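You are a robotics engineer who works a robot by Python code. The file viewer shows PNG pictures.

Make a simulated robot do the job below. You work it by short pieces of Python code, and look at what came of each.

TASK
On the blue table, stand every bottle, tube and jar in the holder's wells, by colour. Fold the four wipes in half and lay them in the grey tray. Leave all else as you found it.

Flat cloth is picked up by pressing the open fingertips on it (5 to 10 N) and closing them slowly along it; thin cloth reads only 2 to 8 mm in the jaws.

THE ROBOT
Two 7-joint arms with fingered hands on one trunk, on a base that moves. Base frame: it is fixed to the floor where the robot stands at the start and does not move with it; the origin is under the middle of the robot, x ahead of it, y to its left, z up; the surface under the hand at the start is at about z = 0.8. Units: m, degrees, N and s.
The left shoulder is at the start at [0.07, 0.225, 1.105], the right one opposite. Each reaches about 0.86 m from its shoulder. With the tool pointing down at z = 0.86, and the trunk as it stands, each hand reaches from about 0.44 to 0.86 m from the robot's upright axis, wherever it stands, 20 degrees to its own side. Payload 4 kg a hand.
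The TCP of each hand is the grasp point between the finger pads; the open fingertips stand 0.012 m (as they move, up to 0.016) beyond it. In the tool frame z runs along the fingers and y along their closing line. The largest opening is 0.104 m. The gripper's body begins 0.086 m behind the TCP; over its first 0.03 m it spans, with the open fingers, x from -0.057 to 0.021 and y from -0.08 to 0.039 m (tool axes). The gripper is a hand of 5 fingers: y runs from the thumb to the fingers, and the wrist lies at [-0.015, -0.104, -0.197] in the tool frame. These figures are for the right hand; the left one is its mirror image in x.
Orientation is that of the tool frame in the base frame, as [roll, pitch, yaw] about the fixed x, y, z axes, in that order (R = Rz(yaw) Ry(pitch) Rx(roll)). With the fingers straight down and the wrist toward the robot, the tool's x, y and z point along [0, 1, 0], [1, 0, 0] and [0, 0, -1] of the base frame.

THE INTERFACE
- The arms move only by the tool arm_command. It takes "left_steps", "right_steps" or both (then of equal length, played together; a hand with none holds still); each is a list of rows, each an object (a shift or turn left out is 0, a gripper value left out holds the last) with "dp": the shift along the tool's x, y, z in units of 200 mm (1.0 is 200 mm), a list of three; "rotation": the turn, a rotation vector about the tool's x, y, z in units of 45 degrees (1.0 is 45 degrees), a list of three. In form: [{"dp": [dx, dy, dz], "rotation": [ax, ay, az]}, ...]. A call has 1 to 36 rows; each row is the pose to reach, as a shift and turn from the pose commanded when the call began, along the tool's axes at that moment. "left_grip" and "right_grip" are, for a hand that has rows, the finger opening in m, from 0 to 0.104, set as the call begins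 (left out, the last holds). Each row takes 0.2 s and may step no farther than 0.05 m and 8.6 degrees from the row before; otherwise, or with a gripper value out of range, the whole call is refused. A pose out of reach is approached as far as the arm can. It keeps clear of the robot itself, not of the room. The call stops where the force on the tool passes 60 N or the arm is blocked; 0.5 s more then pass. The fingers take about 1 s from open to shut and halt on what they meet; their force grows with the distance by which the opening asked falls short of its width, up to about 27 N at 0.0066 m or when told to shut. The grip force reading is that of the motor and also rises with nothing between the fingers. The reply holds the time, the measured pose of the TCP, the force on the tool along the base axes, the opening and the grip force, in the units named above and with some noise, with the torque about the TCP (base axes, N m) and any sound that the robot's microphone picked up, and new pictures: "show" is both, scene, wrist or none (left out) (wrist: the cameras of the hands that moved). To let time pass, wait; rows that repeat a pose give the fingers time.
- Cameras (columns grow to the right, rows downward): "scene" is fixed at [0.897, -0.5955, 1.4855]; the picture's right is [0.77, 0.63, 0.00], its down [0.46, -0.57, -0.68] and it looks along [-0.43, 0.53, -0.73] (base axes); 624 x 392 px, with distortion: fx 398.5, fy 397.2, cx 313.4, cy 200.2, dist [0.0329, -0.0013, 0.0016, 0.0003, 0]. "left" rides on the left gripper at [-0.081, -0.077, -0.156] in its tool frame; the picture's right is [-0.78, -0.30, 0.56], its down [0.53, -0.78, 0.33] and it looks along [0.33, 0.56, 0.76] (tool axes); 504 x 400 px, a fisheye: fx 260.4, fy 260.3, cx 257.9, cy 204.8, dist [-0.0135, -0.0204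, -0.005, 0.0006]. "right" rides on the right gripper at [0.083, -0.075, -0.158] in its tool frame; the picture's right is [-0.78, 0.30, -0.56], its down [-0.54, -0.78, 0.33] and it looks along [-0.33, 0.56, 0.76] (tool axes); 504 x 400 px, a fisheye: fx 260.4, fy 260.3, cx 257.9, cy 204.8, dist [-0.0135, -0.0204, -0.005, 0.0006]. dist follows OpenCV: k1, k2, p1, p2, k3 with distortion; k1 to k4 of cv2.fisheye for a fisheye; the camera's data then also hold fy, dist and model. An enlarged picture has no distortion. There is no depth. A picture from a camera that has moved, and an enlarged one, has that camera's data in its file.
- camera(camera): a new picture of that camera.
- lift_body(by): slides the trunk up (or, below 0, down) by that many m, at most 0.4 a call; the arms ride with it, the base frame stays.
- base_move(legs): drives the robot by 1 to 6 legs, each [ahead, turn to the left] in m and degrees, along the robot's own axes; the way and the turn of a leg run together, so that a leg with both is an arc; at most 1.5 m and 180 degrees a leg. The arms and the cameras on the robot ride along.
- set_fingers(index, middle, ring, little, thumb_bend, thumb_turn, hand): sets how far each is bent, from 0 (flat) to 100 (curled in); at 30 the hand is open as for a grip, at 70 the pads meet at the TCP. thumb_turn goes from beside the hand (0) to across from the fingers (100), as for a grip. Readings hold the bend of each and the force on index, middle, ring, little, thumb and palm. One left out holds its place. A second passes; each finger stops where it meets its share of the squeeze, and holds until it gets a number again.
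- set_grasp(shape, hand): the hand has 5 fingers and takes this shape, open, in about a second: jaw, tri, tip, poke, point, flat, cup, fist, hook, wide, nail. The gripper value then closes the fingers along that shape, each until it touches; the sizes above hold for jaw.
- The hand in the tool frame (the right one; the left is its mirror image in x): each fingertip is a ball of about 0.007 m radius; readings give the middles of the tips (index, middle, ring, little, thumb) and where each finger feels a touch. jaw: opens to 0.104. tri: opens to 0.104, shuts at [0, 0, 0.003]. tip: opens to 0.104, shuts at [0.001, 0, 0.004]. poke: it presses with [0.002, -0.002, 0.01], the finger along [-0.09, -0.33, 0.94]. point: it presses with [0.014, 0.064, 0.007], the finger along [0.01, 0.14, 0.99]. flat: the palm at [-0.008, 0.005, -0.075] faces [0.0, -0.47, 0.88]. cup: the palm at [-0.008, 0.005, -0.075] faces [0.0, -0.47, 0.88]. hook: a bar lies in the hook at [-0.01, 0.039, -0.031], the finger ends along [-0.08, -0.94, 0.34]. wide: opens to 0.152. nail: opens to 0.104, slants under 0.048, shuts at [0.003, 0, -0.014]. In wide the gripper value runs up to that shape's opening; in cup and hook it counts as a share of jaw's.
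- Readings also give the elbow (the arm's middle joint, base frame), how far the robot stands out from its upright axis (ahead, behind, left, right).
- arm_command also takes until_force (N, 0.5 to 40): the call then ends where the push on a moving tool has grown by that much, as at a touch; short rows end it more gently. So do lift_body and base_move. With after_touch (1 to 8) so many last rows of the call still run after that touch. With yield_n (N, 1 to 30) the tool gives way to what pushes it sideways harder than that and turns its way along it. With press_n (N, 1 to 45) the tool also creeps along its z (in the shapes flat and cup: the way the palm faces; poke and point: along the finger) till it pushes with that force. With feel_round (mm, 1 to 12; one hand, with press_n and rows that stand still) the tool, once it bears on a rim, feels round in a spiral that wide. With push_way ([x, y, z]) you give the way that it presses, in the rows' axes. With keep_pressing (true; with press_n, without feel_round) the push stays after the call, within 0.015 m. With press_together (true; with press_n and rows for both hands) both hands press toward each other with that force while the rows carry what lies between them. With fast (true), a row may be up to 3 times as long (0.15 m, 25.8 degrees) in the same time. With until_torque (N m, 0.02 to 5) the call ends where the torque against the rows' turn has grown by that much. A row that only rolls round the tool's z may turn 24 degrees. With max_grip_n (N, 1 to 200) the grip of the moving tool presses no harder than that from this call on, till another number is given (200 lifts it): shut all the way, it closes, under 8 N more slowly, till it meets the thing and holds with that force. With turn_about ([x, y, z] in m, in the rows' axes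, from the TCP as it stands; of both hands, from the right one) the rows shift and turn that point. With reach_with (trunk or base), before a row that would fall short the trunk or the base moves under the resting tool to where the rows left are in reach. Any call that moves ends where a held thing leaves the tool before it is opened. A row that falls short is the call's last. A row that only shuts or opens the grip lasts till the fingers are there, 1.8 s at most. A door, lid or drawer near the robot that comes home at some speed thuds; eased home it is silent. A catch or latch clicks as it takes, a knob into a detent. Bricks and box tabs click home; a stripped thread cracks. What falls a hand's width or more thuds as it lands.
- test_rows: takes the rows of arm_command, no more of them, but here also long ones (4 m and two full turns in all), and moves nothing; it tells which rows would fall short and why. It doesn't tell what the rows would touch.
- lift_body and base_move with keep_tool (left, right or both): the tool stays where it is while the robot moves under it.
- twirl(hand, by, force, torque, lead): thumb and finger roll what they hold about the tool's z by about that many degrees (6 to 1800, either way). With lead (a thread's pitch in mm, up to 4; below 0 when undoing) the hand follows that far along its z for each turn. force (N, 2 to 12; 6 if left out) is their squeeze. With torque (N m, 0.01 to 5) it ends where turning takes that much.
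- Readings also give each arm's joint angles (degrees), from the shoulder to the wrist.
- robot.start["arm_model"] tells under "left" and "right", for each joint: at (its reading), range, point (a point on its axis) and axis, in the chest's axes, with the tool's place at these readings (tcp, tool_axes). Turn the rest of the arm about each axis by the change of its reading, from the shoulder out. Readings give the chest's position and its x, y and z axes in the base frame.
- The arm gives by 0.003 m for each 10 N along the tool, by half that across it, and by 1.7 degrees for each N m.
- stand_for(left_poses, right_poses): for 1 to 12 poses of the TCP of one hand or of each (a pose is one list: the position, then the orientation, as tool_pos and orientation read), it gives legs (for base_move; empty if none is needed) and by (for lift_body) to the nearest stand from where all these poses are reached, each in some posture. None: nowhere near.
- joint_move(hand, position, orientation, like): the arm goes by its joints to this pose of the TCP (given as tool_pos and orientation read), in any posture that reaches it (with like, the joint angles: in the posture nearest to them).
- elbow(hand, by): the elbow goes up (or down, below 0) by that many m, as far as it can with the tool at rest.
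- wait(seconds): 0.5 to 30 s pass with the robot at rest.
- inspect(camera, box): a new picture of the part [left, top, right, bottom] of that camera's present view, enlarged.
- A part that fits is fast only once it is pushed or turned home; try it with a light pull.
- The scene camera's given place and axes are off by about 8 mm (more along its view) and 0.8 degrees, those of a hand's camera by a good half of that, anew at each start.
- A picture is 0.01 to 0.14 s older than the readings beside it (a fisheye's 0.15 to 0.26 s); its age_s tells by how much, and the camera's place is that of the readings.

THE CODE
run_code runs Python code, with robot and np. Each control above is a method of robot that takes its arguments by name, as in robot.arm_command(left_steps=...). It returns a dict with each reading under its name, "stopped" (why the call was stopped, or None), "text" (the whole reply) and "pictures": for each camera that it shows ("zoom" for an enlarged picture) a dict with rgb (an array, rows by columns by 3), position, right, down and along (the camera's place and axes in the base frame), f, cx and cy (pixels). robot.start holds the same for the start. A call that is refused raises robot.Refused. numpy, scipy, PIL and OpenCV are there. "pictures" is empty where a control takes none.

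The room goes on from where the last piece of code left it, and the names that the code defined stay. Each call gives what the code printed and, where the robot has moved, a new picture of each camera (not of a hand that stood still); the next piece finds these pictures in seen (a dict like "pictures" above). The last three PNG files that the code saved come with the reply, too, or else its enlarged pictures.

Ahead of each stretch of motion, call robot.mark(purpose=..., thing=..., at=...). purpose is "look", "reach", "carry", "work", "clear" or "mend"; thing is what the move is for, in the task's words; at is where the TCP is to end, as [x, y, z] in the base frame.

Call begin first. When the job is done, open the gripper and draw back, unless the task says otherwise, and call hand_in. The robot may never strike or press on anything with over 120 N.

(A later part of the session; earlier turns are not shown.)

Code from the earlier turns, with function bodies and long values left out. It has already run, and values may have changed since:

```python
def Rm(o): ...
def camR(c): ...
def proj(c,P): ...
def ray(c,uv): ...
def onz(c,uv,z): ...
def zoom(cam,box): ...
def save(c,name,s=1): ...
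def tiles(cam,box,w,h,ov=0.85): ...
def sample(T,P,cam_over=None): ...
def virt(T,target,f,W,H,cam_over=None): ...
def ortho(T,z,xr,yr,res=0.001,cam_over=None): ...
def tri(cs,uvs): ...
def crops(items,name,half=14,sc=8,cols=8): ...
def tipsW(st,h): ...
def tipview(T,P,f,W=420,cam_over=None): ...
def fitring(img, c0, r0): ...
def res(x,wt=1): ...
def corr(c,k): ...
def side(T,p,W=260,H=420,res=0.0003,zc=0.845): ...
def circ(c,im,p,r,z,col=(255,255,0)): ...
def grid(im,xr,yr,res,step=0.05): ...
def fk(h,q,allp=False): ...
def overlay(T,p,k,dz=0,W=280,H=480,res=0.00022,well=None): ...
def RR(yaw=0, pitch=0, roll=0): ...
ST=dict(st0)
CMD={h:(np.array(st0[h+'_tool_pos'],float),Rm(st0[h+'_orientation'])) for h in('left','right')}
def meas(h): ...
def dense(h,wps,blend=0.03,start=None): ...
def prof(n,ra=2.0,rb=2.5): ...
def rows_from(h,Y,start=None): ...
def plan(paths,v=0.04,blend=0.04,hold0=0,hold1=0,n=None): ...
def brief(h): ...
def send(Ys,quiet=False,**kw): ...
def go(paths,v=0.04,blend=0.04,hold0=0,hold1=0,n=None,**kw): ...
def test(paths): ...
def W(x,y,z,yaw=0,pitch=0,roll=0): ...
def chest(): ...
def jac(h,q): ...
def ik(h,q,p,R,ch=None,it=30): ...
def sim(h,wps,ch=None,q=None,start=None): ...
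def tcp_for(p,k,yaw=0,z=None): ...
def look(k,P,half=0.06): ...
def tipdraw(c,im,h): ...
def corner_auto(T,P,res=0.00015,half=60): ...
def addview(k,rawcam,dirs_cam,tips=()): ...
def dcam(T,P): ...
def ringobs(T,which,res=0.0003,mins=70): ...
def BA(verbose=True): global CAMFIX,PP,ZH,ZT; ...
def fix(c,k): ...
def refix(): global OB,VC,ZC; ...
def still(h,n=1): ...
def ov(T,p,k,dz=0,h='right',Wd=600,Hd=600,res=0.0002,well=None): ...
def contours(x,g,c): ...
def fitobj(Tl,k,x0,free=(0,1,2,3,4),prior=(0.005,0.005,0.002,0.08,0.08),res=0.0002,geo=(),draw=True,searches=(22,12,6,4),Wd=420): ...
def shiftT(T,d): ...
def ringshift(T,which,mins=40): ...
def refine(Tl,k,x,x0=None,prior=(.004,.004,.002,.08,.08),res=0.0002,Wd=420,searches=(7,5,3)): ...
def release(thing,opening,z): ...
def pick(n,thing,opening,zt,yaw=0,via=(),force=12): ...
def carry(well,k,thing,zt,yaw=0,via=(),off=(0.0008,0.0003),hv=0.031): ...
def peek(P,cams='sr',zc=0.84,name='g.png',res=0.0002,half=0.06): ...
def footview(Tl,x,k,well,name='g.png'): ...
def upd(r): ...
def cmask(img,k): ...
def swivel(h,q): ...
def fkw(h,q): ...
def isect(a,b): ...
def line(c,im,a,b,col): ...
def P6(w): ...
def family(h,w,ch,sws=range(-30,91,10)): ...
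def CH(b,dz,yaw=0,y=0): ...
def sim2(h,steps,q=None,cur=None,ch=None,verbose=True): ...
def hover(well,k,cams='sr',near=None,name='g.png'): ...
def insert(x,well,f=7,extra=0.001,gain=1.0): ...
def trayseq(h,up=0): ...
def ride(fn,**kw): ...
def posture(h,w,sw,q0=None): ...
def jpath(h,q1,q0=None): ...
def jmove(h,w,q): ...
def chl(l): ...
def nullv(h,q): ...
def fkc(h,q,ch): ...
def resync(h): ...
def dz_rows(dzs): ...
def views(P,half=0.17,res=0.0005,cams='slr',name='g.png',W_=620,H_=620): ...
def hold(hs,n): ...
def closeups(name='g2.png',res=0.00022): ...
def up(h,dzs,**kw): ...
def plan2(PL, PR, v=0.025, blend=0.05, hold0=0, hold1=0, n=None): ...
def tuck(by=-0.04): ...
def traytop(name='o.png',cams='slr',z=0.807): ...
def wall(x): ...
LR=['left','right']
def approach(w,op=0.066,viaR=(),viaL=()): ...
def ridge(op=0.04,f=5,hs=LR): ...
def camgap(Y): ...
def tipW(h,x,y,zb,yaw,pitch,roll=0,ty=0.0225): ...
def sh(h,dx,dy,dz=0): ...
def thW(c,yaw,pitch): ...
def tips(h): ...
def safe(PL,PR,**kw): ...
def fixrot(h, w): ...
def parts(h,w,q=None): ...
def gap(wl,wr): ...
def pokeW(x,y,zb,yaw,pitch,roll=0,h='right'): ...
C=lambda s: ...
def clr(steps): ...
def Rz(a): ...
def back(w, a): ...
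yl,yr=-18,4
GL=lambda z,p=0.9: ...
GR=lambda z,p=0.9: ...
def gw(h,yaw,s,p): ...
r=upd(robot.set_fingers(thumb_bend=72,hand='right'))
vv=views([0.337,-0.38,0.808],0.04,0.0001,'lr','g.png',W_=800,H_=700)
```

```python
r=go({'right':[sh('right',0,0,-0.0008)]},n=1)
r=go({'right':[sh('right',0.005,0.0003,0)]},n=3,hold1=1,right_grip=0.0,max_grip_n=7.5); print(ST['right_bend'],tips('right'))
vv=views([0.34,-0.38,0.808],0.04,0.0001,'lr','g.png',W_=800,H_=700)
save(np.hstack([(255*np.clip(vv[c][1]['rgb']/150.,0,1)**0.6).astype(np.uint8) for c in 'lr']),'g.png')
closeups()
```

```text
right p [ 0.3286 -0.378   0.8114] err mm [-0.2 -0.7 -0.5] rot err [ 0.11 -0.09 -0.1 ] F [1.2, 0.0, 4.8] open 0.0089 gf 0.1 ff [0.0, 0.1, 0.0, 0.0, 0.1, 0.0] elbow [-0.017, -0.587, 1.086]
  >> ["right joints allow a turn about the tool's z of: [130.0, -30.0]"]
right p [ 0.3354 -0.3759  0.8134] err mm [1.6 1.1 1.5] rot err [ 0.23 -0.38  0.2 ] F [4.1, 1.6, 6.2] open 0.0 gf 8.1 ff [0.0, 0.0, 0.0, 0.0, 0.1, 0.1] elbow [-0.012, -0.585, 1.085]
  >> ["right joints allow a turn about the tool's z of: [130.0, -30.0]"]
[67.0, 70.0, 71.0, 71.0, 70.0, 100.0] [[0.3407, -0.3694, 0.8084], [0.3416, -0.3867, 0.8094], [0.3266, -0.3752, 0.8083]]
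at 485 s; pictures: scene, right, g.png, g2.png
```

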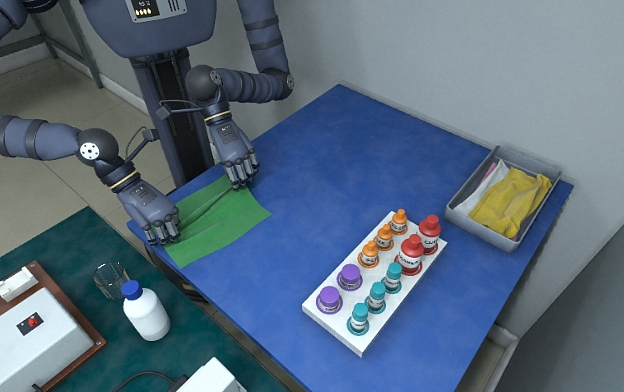

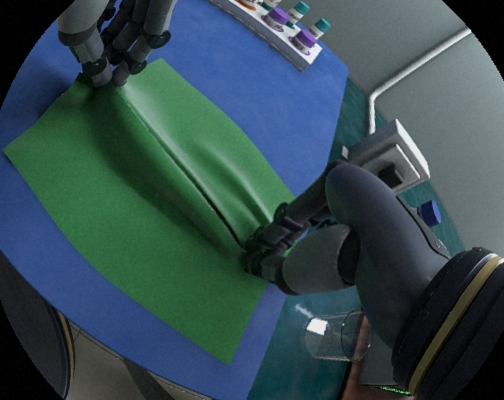

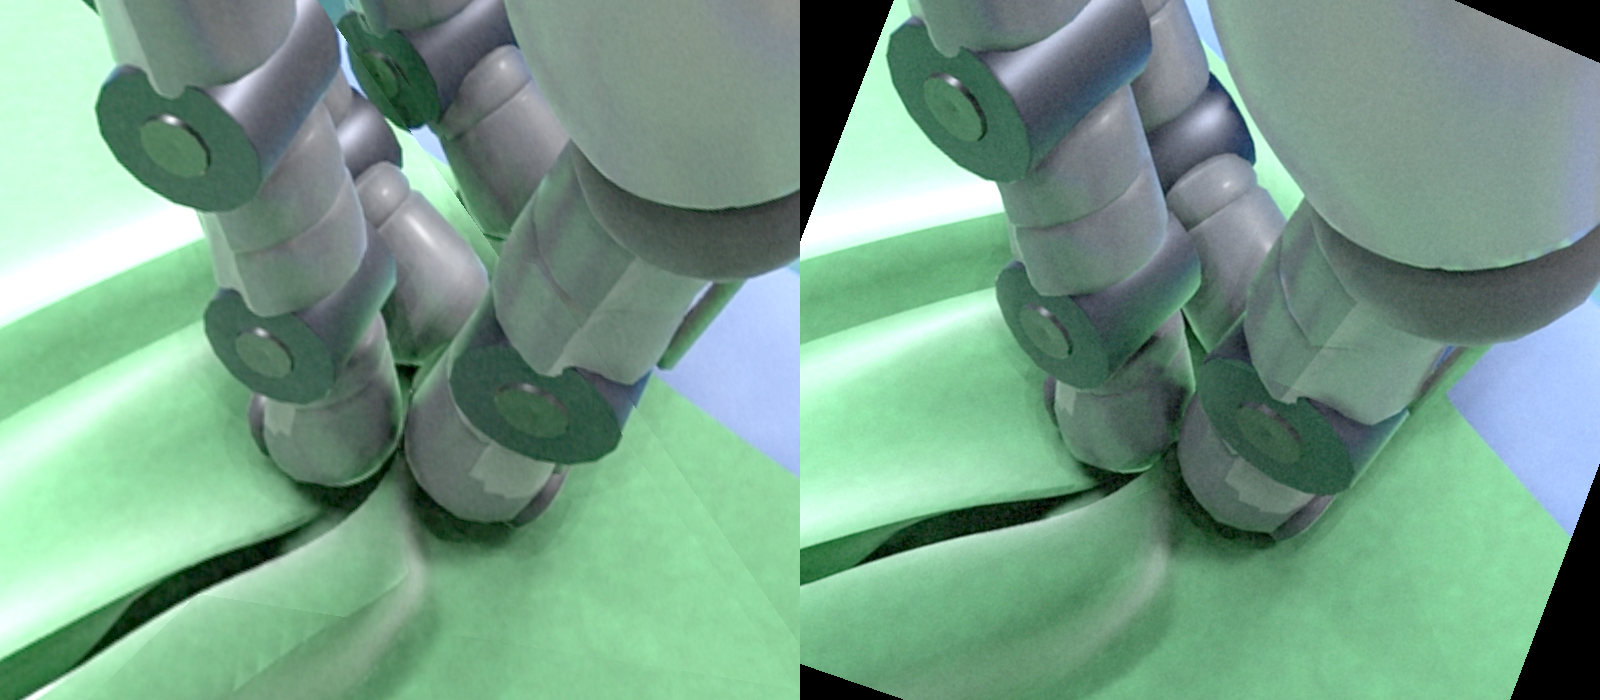

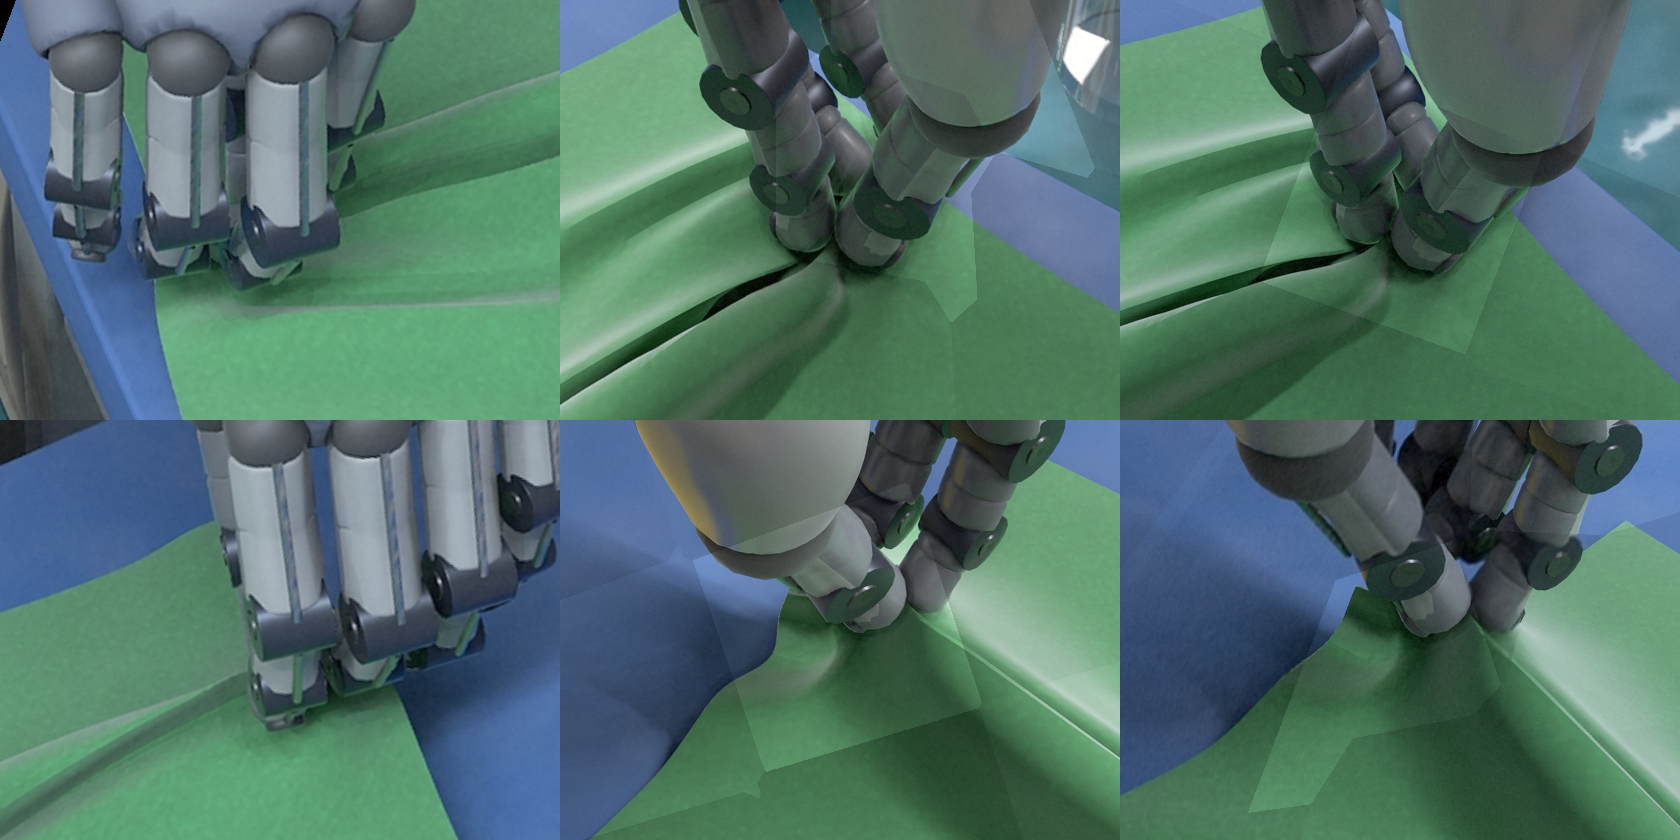

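```python
r=up('right',[0,0.0005,0.0015],right_grip=0.0,max_grip_n=13); print(ST['right_bend']); fixrot('right',None)
robot.mark(purpose='carry',thing='green wipe',at=[0.338,-0.375,0.842])
r=go({'right':[W(0.338,-0.374,0.842,yr,2)]},v=0.008); print(ST['right_fingertips'])
closeups()
vv=views([0.35,-0.29,0.81],0.2,0.0006,'slr','g.png')
```

```text
right p [ 0.3339 -0.3763  0.8132] err mm [ 0.1  0.7 -0.2] rot err [ 0.22 -0.29  0.1 ] F [2.4, -0.2, 2.9] open 0.0 gf 12.8 ff [0.0, 0.0, 0.1, 0.0, 0.1, 0.1] elbow [-0.013, -0.585, 1.085]
  >> ["right joints allow a turn about the tool's z of: [130.0, -30.0]"]
[[0.0061, 0.0056, 0.0052], [-0.0104, 0.0039, 0.0035], [-0.0271, -0.0001, 0.0], [-0.043, 0.001, -0.0118], [0.001, -0.0066, 0.0033]]
[67.0, 71.0, 72.0, 72.0, 70.0, 100.0]
right p [ 0.3376 -0.3751  0.8398] err mm [-0.4 -1.1 -2.2] rot err [0.19 0.11 0.  ] F [1.4, -0.1, -0.8] open 0.0 gf 12.7 ff [0.0, 0.0, 0.0, 0.0, 0.0, 0.0] elbow [-0.01, -0.589, 1.095]
  >> ["right joints allow a turn about the tool's z of: [130.0, -210.0]"]
[[0.0058, 0.0059, 0.0052], [-0.0104, 0.0039, 0.0035], [-0.0271, -0.0001, 0.0], [-0.043, 0.001, -0.0118], [0.0, -0.0061, 0.003]]
at 489 s; pictures: scene, right, g2.png, g.png
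```

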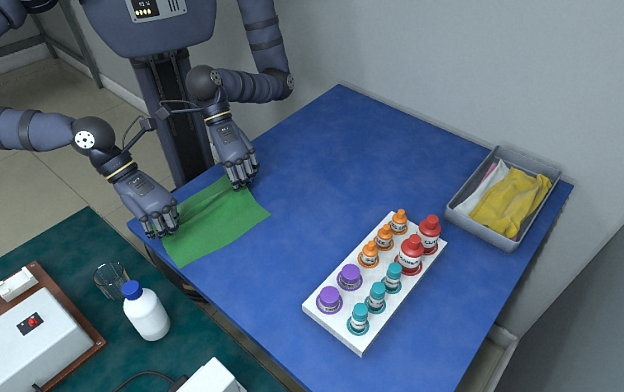

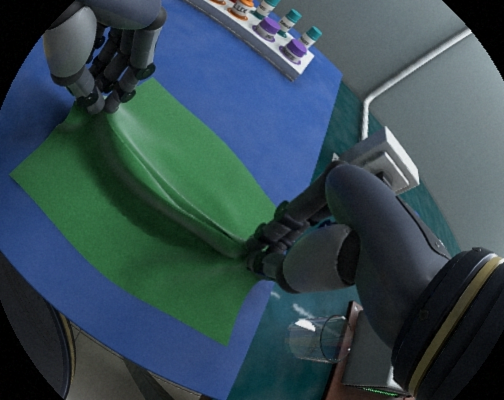

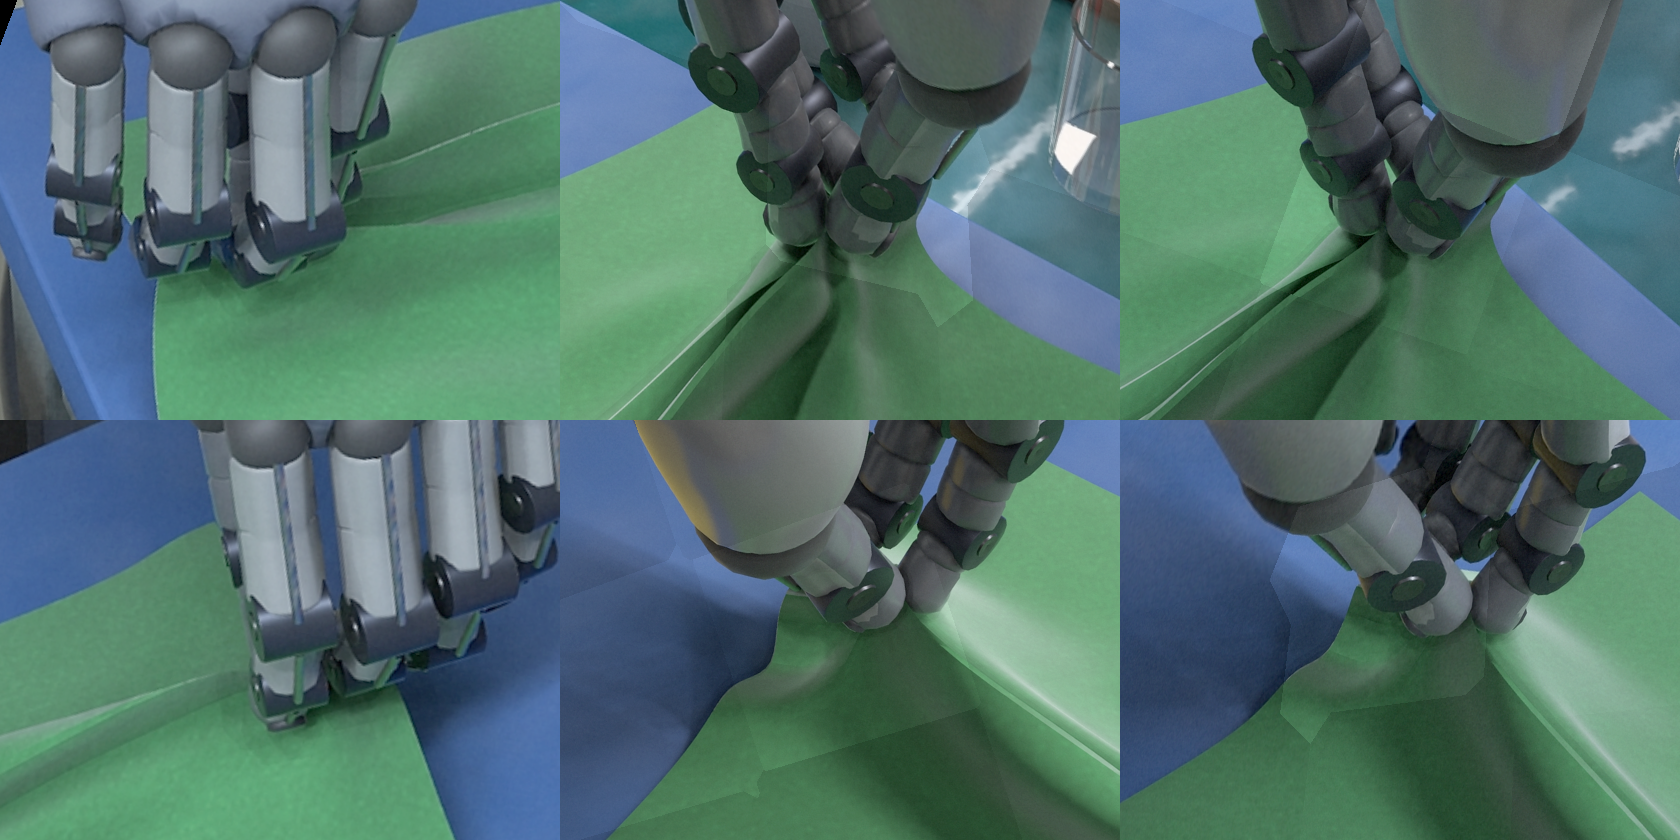

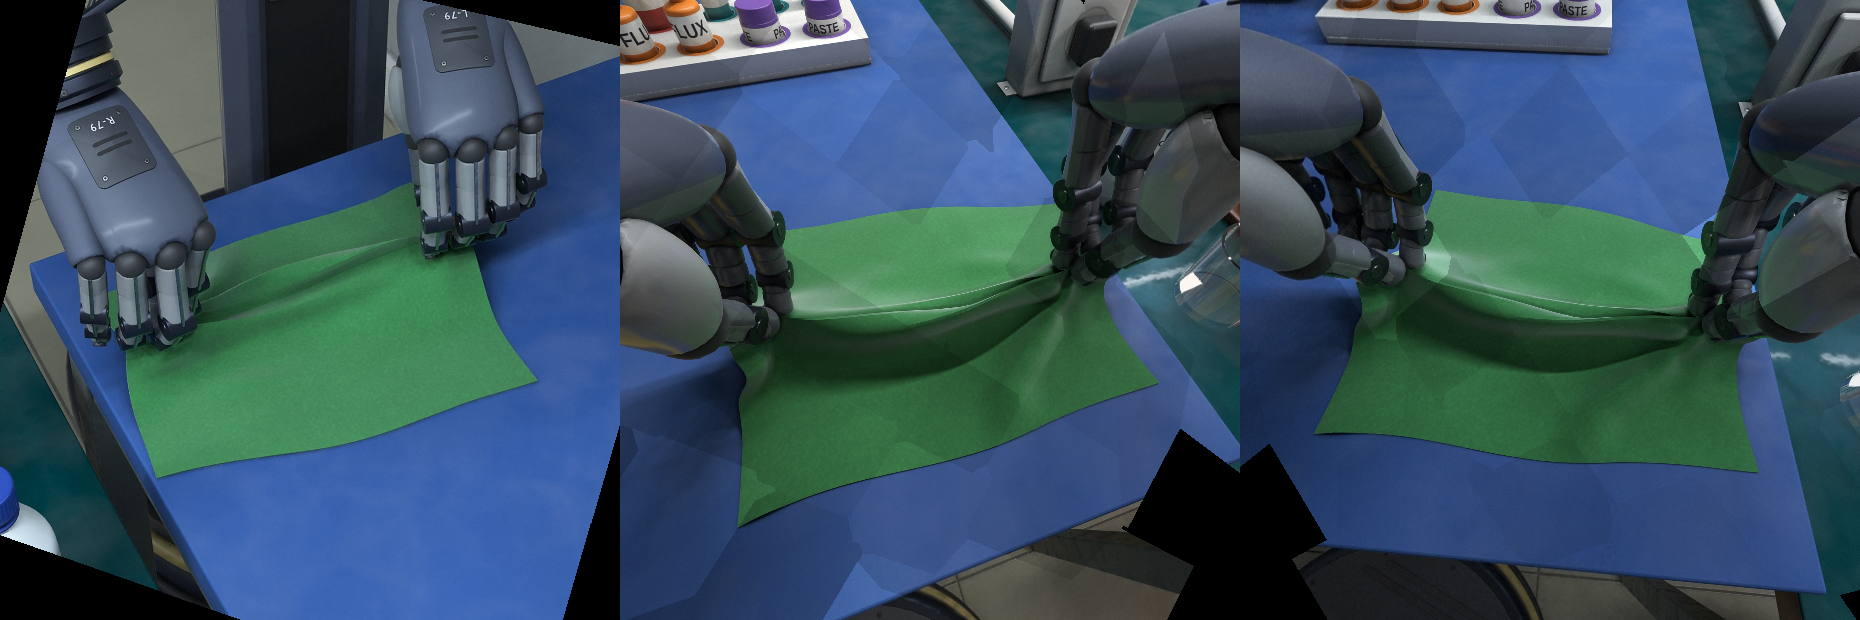

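```python
for h in LR: fixrot(h,None)
PL=[W(0.352,-0.199,0.91,-18,5),W(0.43,-0.15,0.98,-17,12)]; PR=[W(0.343,-0.372,0.912,4,9),W(0.40,-0.32,0.982,2,19)]
Y=plan2(PL,PR,v=0.02,blend=0.06); print(camgap(Y),len(Y['left']))
print(robot.test_rows(left_steps=rows_from('left',Y['left']),right_steps=rows_from('right',Y['right']))['text'].split('\n')[0])
robot.mark(purpose='carry',thing='green wipe',at=[0.415,-0.235,0.98])
r=send(Y)
vv=views([0.415,-0.235,0.91],0.2,0.0005,'slr','g.png')
```

```text
[0.045 0.045 0.046 0.047 0.048 0.048 0.049 0.05  0.051 0.053 0.054 0.054] 12
every row is in reach
left p [ 0.4291 -0.1502  0.9806] err mm [-0.9 -0.2  0.6] rot err [ 0.1  -0.03 -0.3 ] F [-0.5, 0.1, 0.5] open 0.0073 gf 24.6 ff [0.0, 0.1, 0.0, 0.0, 0.0, 0.0] elbow [0.266, 0.118, 0.926]
right p [ 0.4006 -0.3196  0.9822] err mm [0.6 0.4 0.2] rot err [-0.4  -0.11 -0.2 ] F [0.6, -0.5, -0.7] open 0.0 gf 13.3 ff [0.1, 0.0, 0.0, 0.0, 0.1, 0.0] elbow [0.04, -0.577, 1.107]
  >> ["left joints allow a turn about the tool's z of: [260.0, -30.0]", "right joints allow a turn about the tool's z of: [60.0, -220.0]"]
at 496 s; pictures: scene, right, left, g.png
```

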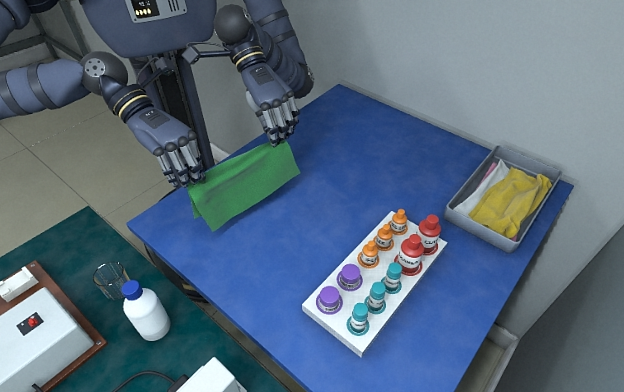

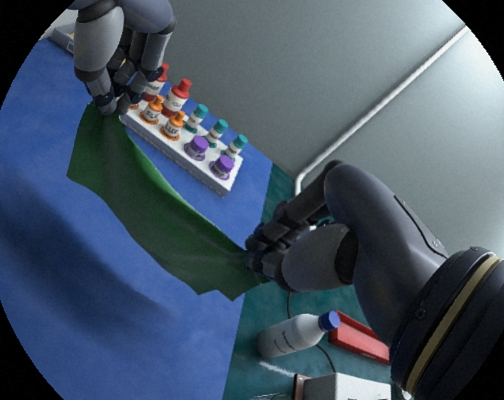

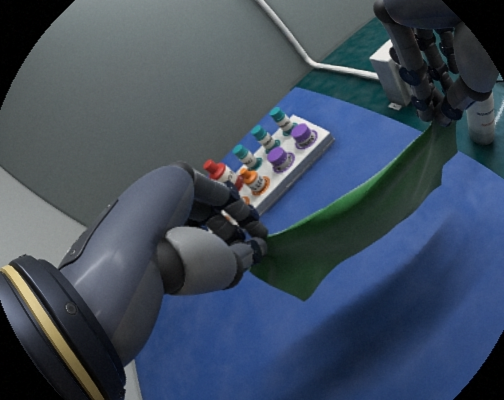

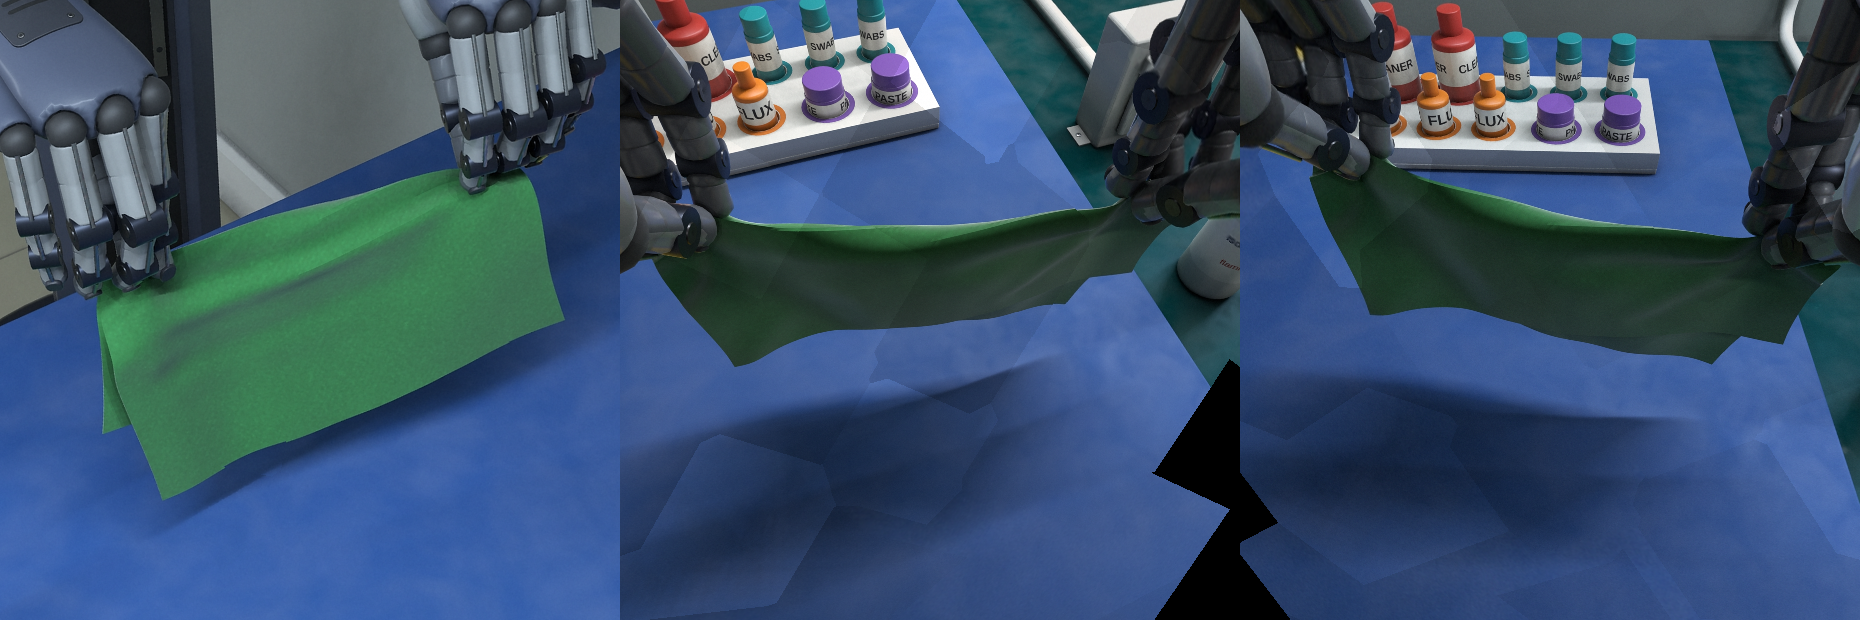

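```python
print('FR',tri(C('slr'),[(163,499),(446,303),(472,363)]))
print('NR',tri(C('slr'),[(103,433),(512,271),(543,343)]))
print('NL',tri(C('lr'),[(115,366),(131,315)]))
print('FL?',tri(C('slr'),[(564,320),(115,366),(131,315)]))
c=vv['s'][1]; d=ray(c,(564,320))[0]
for x in (0.42,0.43,0.44,0.45): print(c['position']+d*(x-c['position'][0])/d[0])
print(ST['left_joint angles'],swivel('left',ST['left_joint angles']))
```

```text
FR (array([ 0.4243, -0.3344,  0.8439]), [0.8, 0.5, 0.6])
NR (array([ 0.4088, -0.3551,  0.8924]), [0.9, 0.2, 1.1])
NL (array([ 0.4394, -0.1279,  0.8702]), [0.1, 0.1])
FL? (array([ 0.4559, -0.1125,  0.8519]), [17.2, 10.9, 6.5])
[ 0.42   -0.0517  0.8018]
[ 0.43   -0.063   0.8159]
[ 0.44   -0.0743  0.8301]
[ 0.45   -0.0857  0.8443]
[28.9, 11.3, -36.9, 128.8, -6.5, -108.3, 39.3] 25.686410269408384
at 496 s; pictures: none, as the robot has not moved
```

```python
c0,R0c=chest(); hd=np.degrees(np.arctan2(R0c[1,0],R0c[0,0])); print(hd)
wl=back(W(0.527,0.232,1.013,6,17),-hd); wr=back(W(0.529,0.06,0.997,22,24),-hd); print(wl[0],wr[0])
Y=plan2([wl],[wr],v=0.025); print(camgap(Y),len(Y['left']))
print(robot.test_rows(left_steps=rows_from('left',Y['left']),right_steps=rows_from('right',Y['right']))['text'].split('\n')[0])
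robot.mark(purpose='carry',thing='green wipe',at=[0.78,0.146,1.005])
r=send(Y)
print(swivel('left',ST['left_joint angles']),ST['stands out'])
e=np.array(ST['left_elbow']); c=np.array([c0[0],c0[1],0]); print('elbow after turn',c+Rz(-hd)@(e-c))
vv=views((wl[0]+wr[0])/2-[0,0,0.07],0.2,0.0005,'slr','g.png')
```

```text
-21.919509846956466
[ 0.5897 -0.0082  1.013 ] [ 0.5273 -0.1685  0.997 ]
[0.055 0.056 0.057 0.059 0.061 0.063 0.065 0.068 0.07  0.072 0.073] 11
every row is in reach
left p [ 0.59   -0.0083  1.0143] err mm [ 0.3 -0.1  1.3] rot err [ 0.01 -0.32  0.02] F [-0.6, -1.4, 0.0] open 0.0073 gf 25.4 ff [0.1, 0.0, 0.0, 0.1, 0.0, 0.0] elbow [0.293, 0.224, 0.962]
right p [ 0.5282 -0.1669  0.9956] err mm [ 0.9  1.6 -1.4] rot err [-0.4  -0.   -0.08] F [0.8, -0.1, 1.4] open 0.0 gf 12.6 ff [0.0, 0.0, 0.1, 0.0, 0.0, 0.0] elbow [0.188, -0.442, 1.093]
  >> ["left joints allow a turn about the tool's z of: [220.0, -90.0]", "right joints allow a turn about the tool's z of: [80.0, -60.0]"]
31.201689673340542 [0.63, 0.27, 0.46, 0.33]
elbow after turn [0.1651 0.3367 0.962 ]
at 502 s; pictures: scene, right, left, g.png
```

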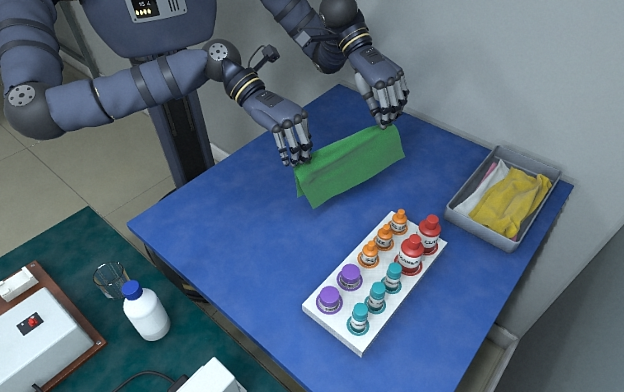

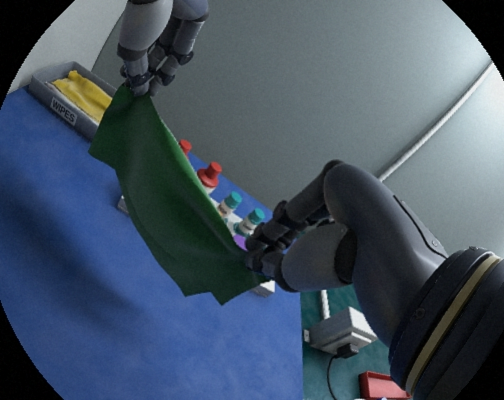

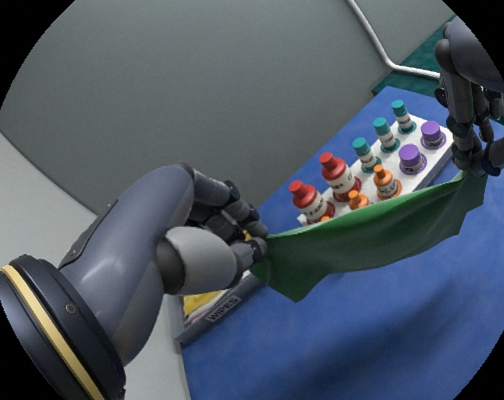

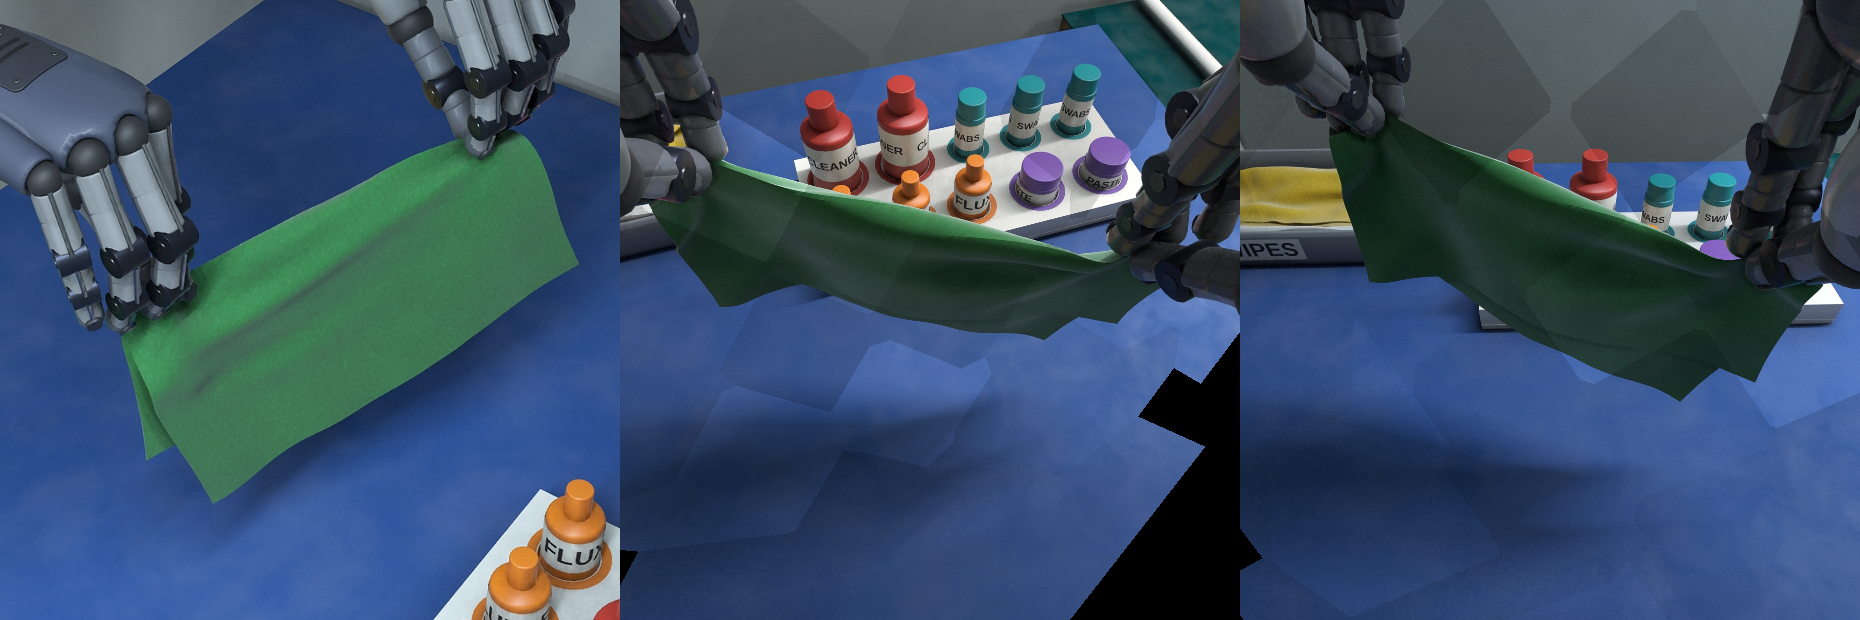

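```python
r=tuck(-0.034)
e=np.array(ST['left_elbow']); print('elbow after turn',c+Rz(-hd)@(e-c))
for h in LR: fixrot(h,None)
```

```text
left p [ 0.5898 -0.0082  1.014 ] err mm [0.1 0.  1. ] rot err [ 0.01 -0.32  0.12] F [0.0, -1.2, -0.1] open 0.0073 gf 25.5 ff [0.0, 0.0, 0.0, 0.0, 0.0, 0.0] elbow [0.274, 0.155, 0.932]
None [27.8, 15.9, -0.3, 117.8, 9.0, -91.1, 10.9] sw 14.2 [0.63, 0.27, 0.38, 0.33] 503.4
[]
elbow after turn [0.1732 0.2656 0.932 ]
at 503 s; pictures: scene
```

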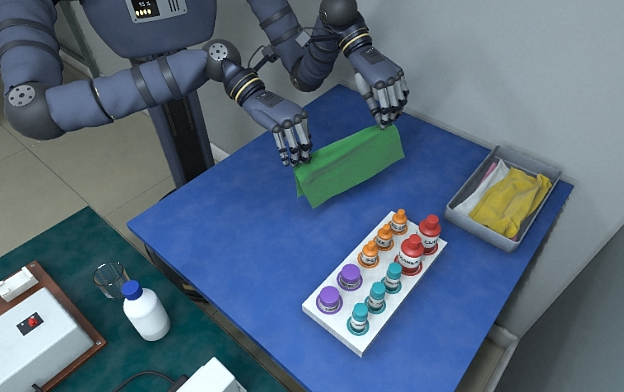

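```python
r=ride(robot.base_move,legs=[[0,round(-hd,1)],[0.25,0]])
for h in LR: fixrot(h,None)
vv=views([0.79,0.16,0.89],0.2,0.0005,'slr','g.png')
vv=views([0.79,0.16,0.89],0.2,0.0005,'slr','g.png')
```

```text
left p [0.7679 0.2354 1.0144] err mm [-0.   0.3 -0.1] rot err [ 0.09  0.05 -0.  ] F [0.0, -0.8, 0.8] open 0.0069 gf 25.1 ff [0.1, 0.0, 0.0, 0.0, 0.0, 0.0] elbow [0.415, 0.268, 0.932]
right p [0.7704 0.0642 0.9964] err mm [-0.1 -0.5  0.4] rot err [-0.01  0.04 -0.  ] F [1.6, 1.9, 0.7] open 0.0 gf 13.0 ff [0.0, 0.0, 0.1, 0.0, 0.1, 0.1] elbow [0.559, -0.318, 1.093]
stopped None chest [ 0.1797 -0.0482  1.2034] [0.1804, -0.0506, 0.3] [0.63, 0.27, 0.38, 0.33] 510.6
at 512 s; pictures: scene, right, left, g.png
```

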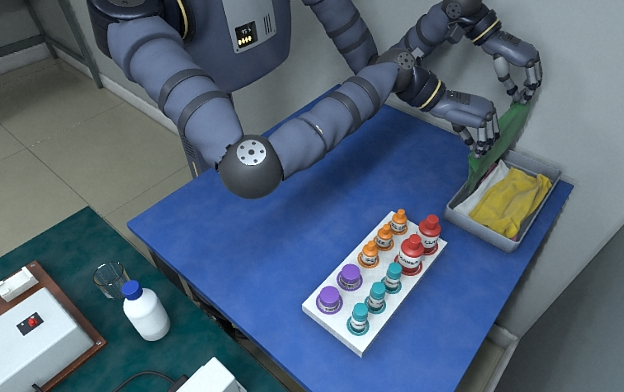

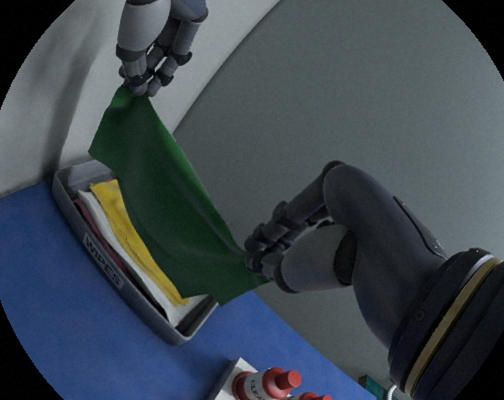

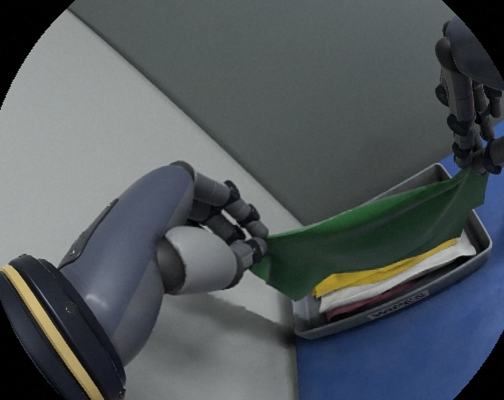

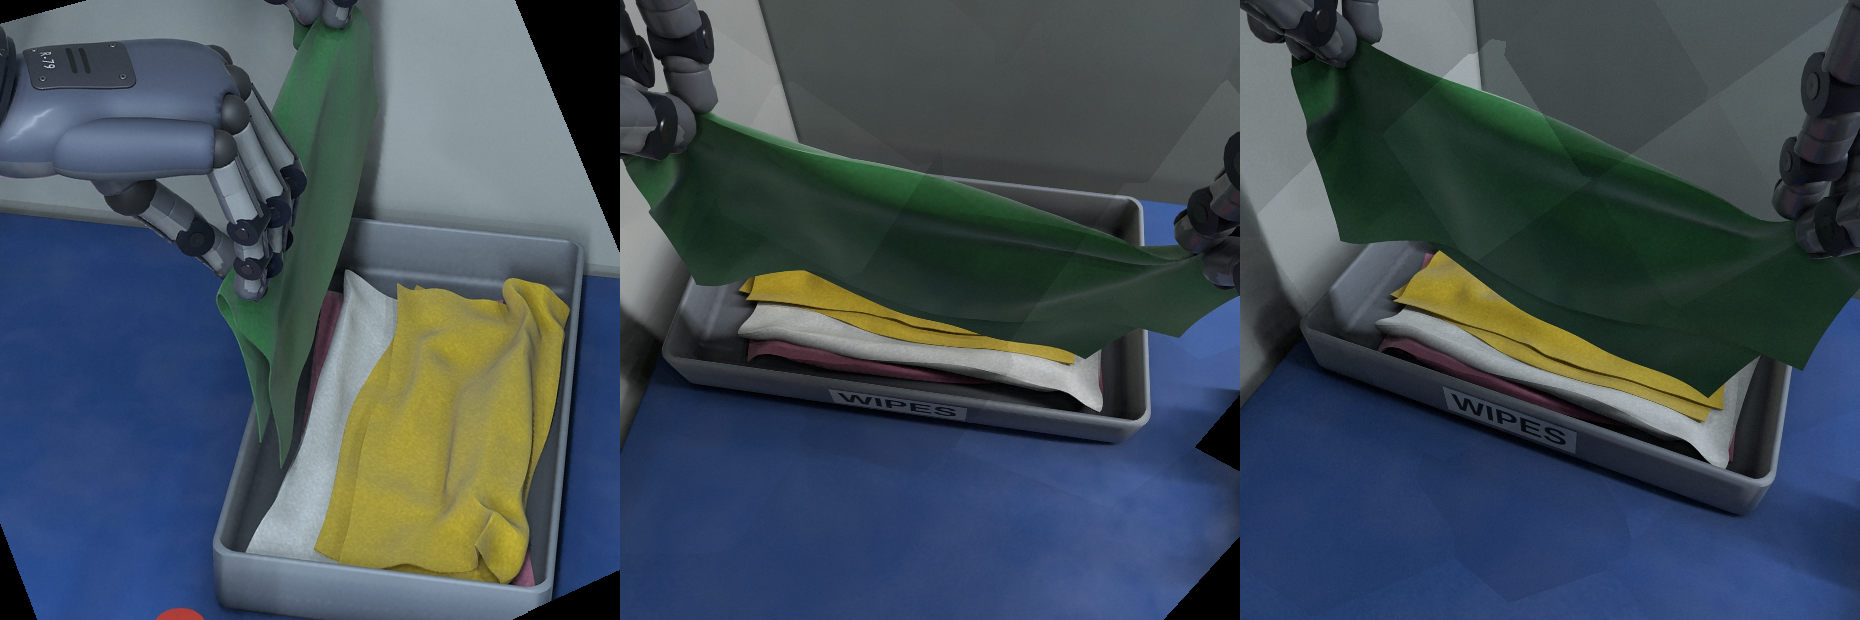

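```python
print('FR',tri(C('slr'),[(282,467),(464,359),(468,398)]))
print('NR',tri(C('slr'),[(260,443),(561,337),(562,370)]))
print('NL',tri(C('lr'),[(78,285),(101,240)]))
c=vv['s'][1]; d=ray(c,(377,112))[0]
for z in (0.88,0.89,0.90,0.91): print('FL ray',c['position']+d*(z-c['position'][2])/d[2])
print('y NR top',tri(C('sr'),[(340,560),(482,408)]))
print('y R bottom',tri(C('slr'),[(315,550),(455,363),(467,421)]))
print('y L top',tri(C('slr'),[(398,283),(127,300),(157,300)]))
print('w L',tri(C('slr'),[(346,270),(118,334),(136,324)]))
```

```text
FR (array([0.7881, 0.0755, 0.8592]), [1.4, 1.2, 1.2])
NR (array([0.7845, 0.0425, 0.9038]), [0.6, 0.6, 0.2])
NL (array([0.7769, 0.2663, 0.9142]), [0.2, 0.2])
FL ray [0.7986 0.365  0.88  ]
FL ray [0.8004 0.3491 0.89  ]
FL ray [0.8021 0.3333 0.9   ]
FL ray [0.8039 0.3174 0.91  ]
y NR top (array([0.8181, 0.0628, 0.8136]), [1.6, 1.6])
y R bottom (array([0.8053, 0.0697, 0.8124]), [0.9, 1.1, 1.1])
y L top (array([0.8213, 0.2837, 0.817 ]), [1.1, 1.8, 1.5])
w L (array([0.792 , 0.2787, 0.8269]), [0.9, 1.1, 0.8])
at 512 s; pictures: none, as the robot has not moved
```

```python
robot.mark(purpose='carry',thing='green wipe',at=[0.875,0.168,0.845])
PL=[W(0.766,0.227,0.974,6,17),W(0.773,0.243,0.951,6,17),W(0.777,0.254,0.930,6,17)]
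PR=[W(0.769,0.056,0.956,22,24),W(0.777,0.072,0.934,22,24),W(0.781,0.083,0.913,22,24)]
Y=plan2(PL,PR,v=0.012,blend=0.015); print(camgap(Y))
print(clr([PR[0]]),clr([PR[-1]]))
r=send(Y)
vv=views([0.80,0.17,0.86],0.2,0.00045,'slr','g.png')
```

```text
[0.072 0.072 0.072 0.072 0.072 0.072 0.071 0.071 0.071 0.071 0.071]
(np.float64(0.091), array([ 0.612, -0.024,  1.094]), np.float64(0.0), array([ 66.,  13., -81.,  97.,  12., -67.,  69.])) (np.float64(0.087), array([0.624, 0.003, 1.051]), np.float64(0.0), array([ 63.,   8., -84.,  88.,   7., -62.,  71.]))
left p [0.777  0.2541 0.9294] err mm [ 0.   0.1 -0.6] rot err [0. 0. 0.] F [0.2, -1.4, 1.4] open 0.0069 gf 24.6 ff [0.0, 0.0, 0.1, 0.0, 0.0, 0.1] elbow [0.366, 0.271, 0.909]
right p [0.7813 0.0829 0.9128] err mm [ 0.3 -0.1 -0.2] rot err [0.02 0.22 0.2 ] F [2.3, 0.1, 1.2] open 0.0 gf 13.0 ff [0.0, 0.0, 0.1, 0.0, 0.0, 0.1] elbow [0.544, -0.297, 1.052]
  >> ["left joints allow a turn about the tool's z of: [210.0, -130.0]", "right joints allow a turn about the tool's z of: [70.0, -50.0]"]
at 514 s; pictures: scene, right, left, g.png
```

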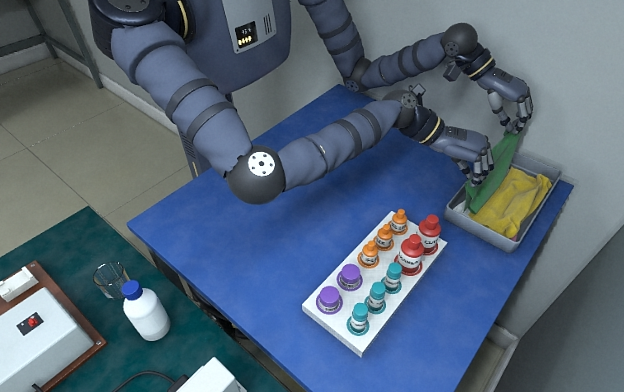

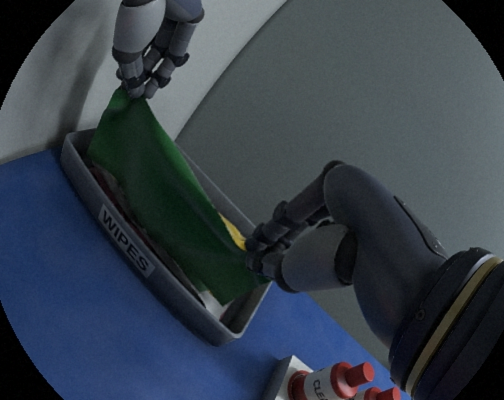

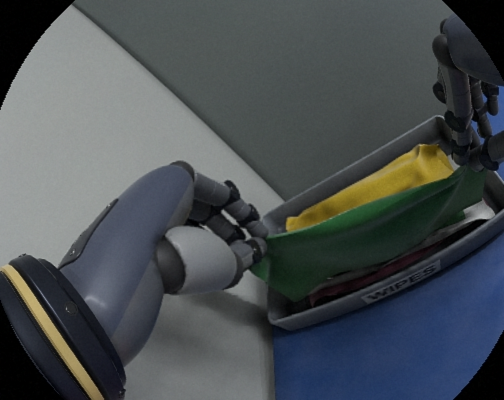

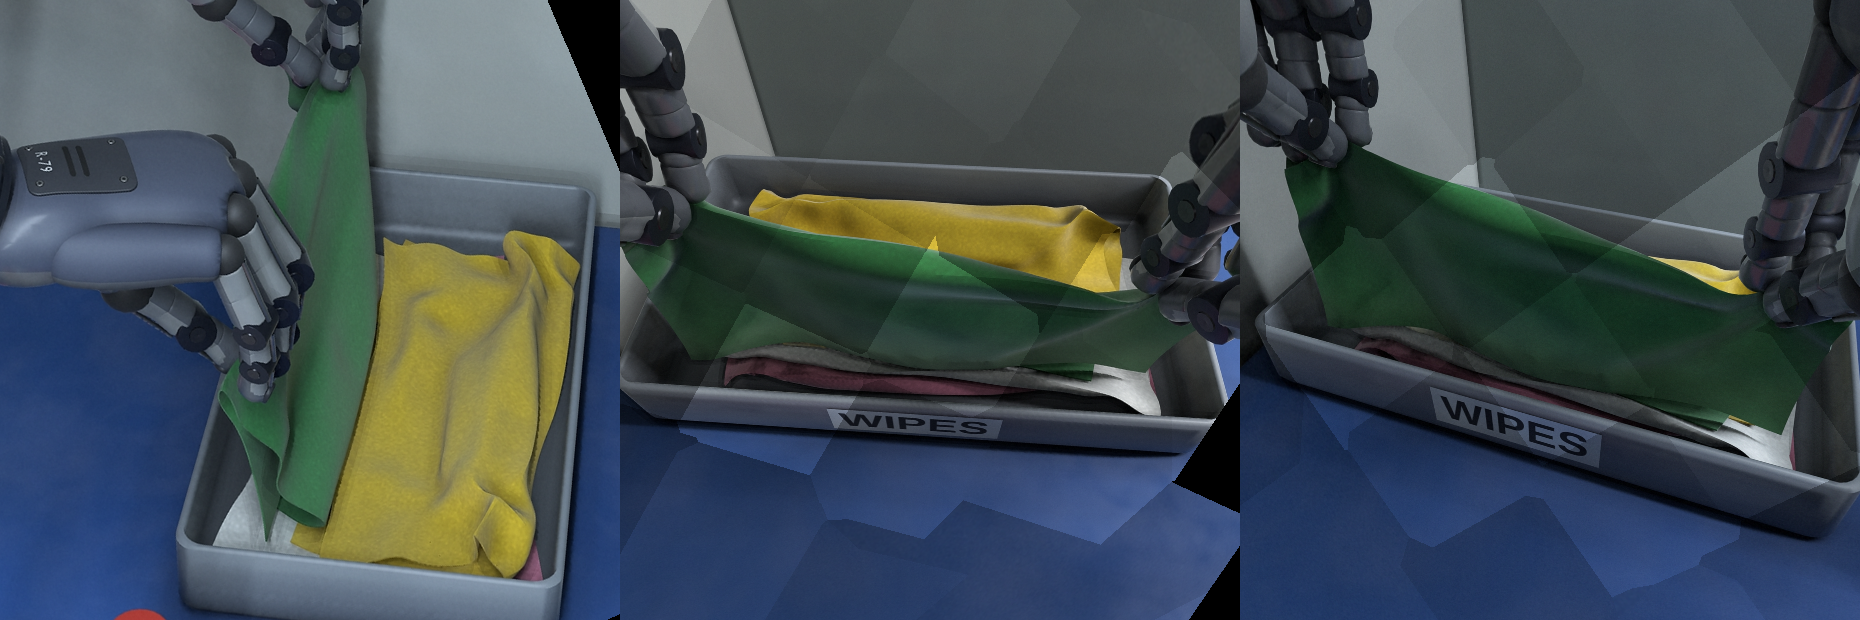

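```python
print('NR',tri(C('slr'),[(267,542),(527,372),(542,432)]))
print('FR',tri(C('lr'),[(473,378),(482,427)]),tri(C('slr'),[(277,510),(473,378),(482,427)]))
print('NL',tri(C('lr'),[(72,359),(91,329)]))
vv=views([0.80,0.17,0.86],0.2,0.00045,'slr','g.png')
save(np.hstack([(255*np.clip(vv[c][1]['rgb']/200.,0,1)**0.55).astype(np.uint8) for c in 'slr']),'g.png')
```

```text
NR (array([0.7959, 0.0604, 0.8208]), [0.6, 1.3, 0.8])
FR (array([0.7918, 0.0864, 0.8186]), [1.4, 1.4]) (array([0.7955, 0.0858, 0.8144]), [1.7, 2.2, 1.2])
NL (array([0.7896, 0.29  , 0.8214]), [0.4, 0.4])
at 514 s; pictures: g.png
```

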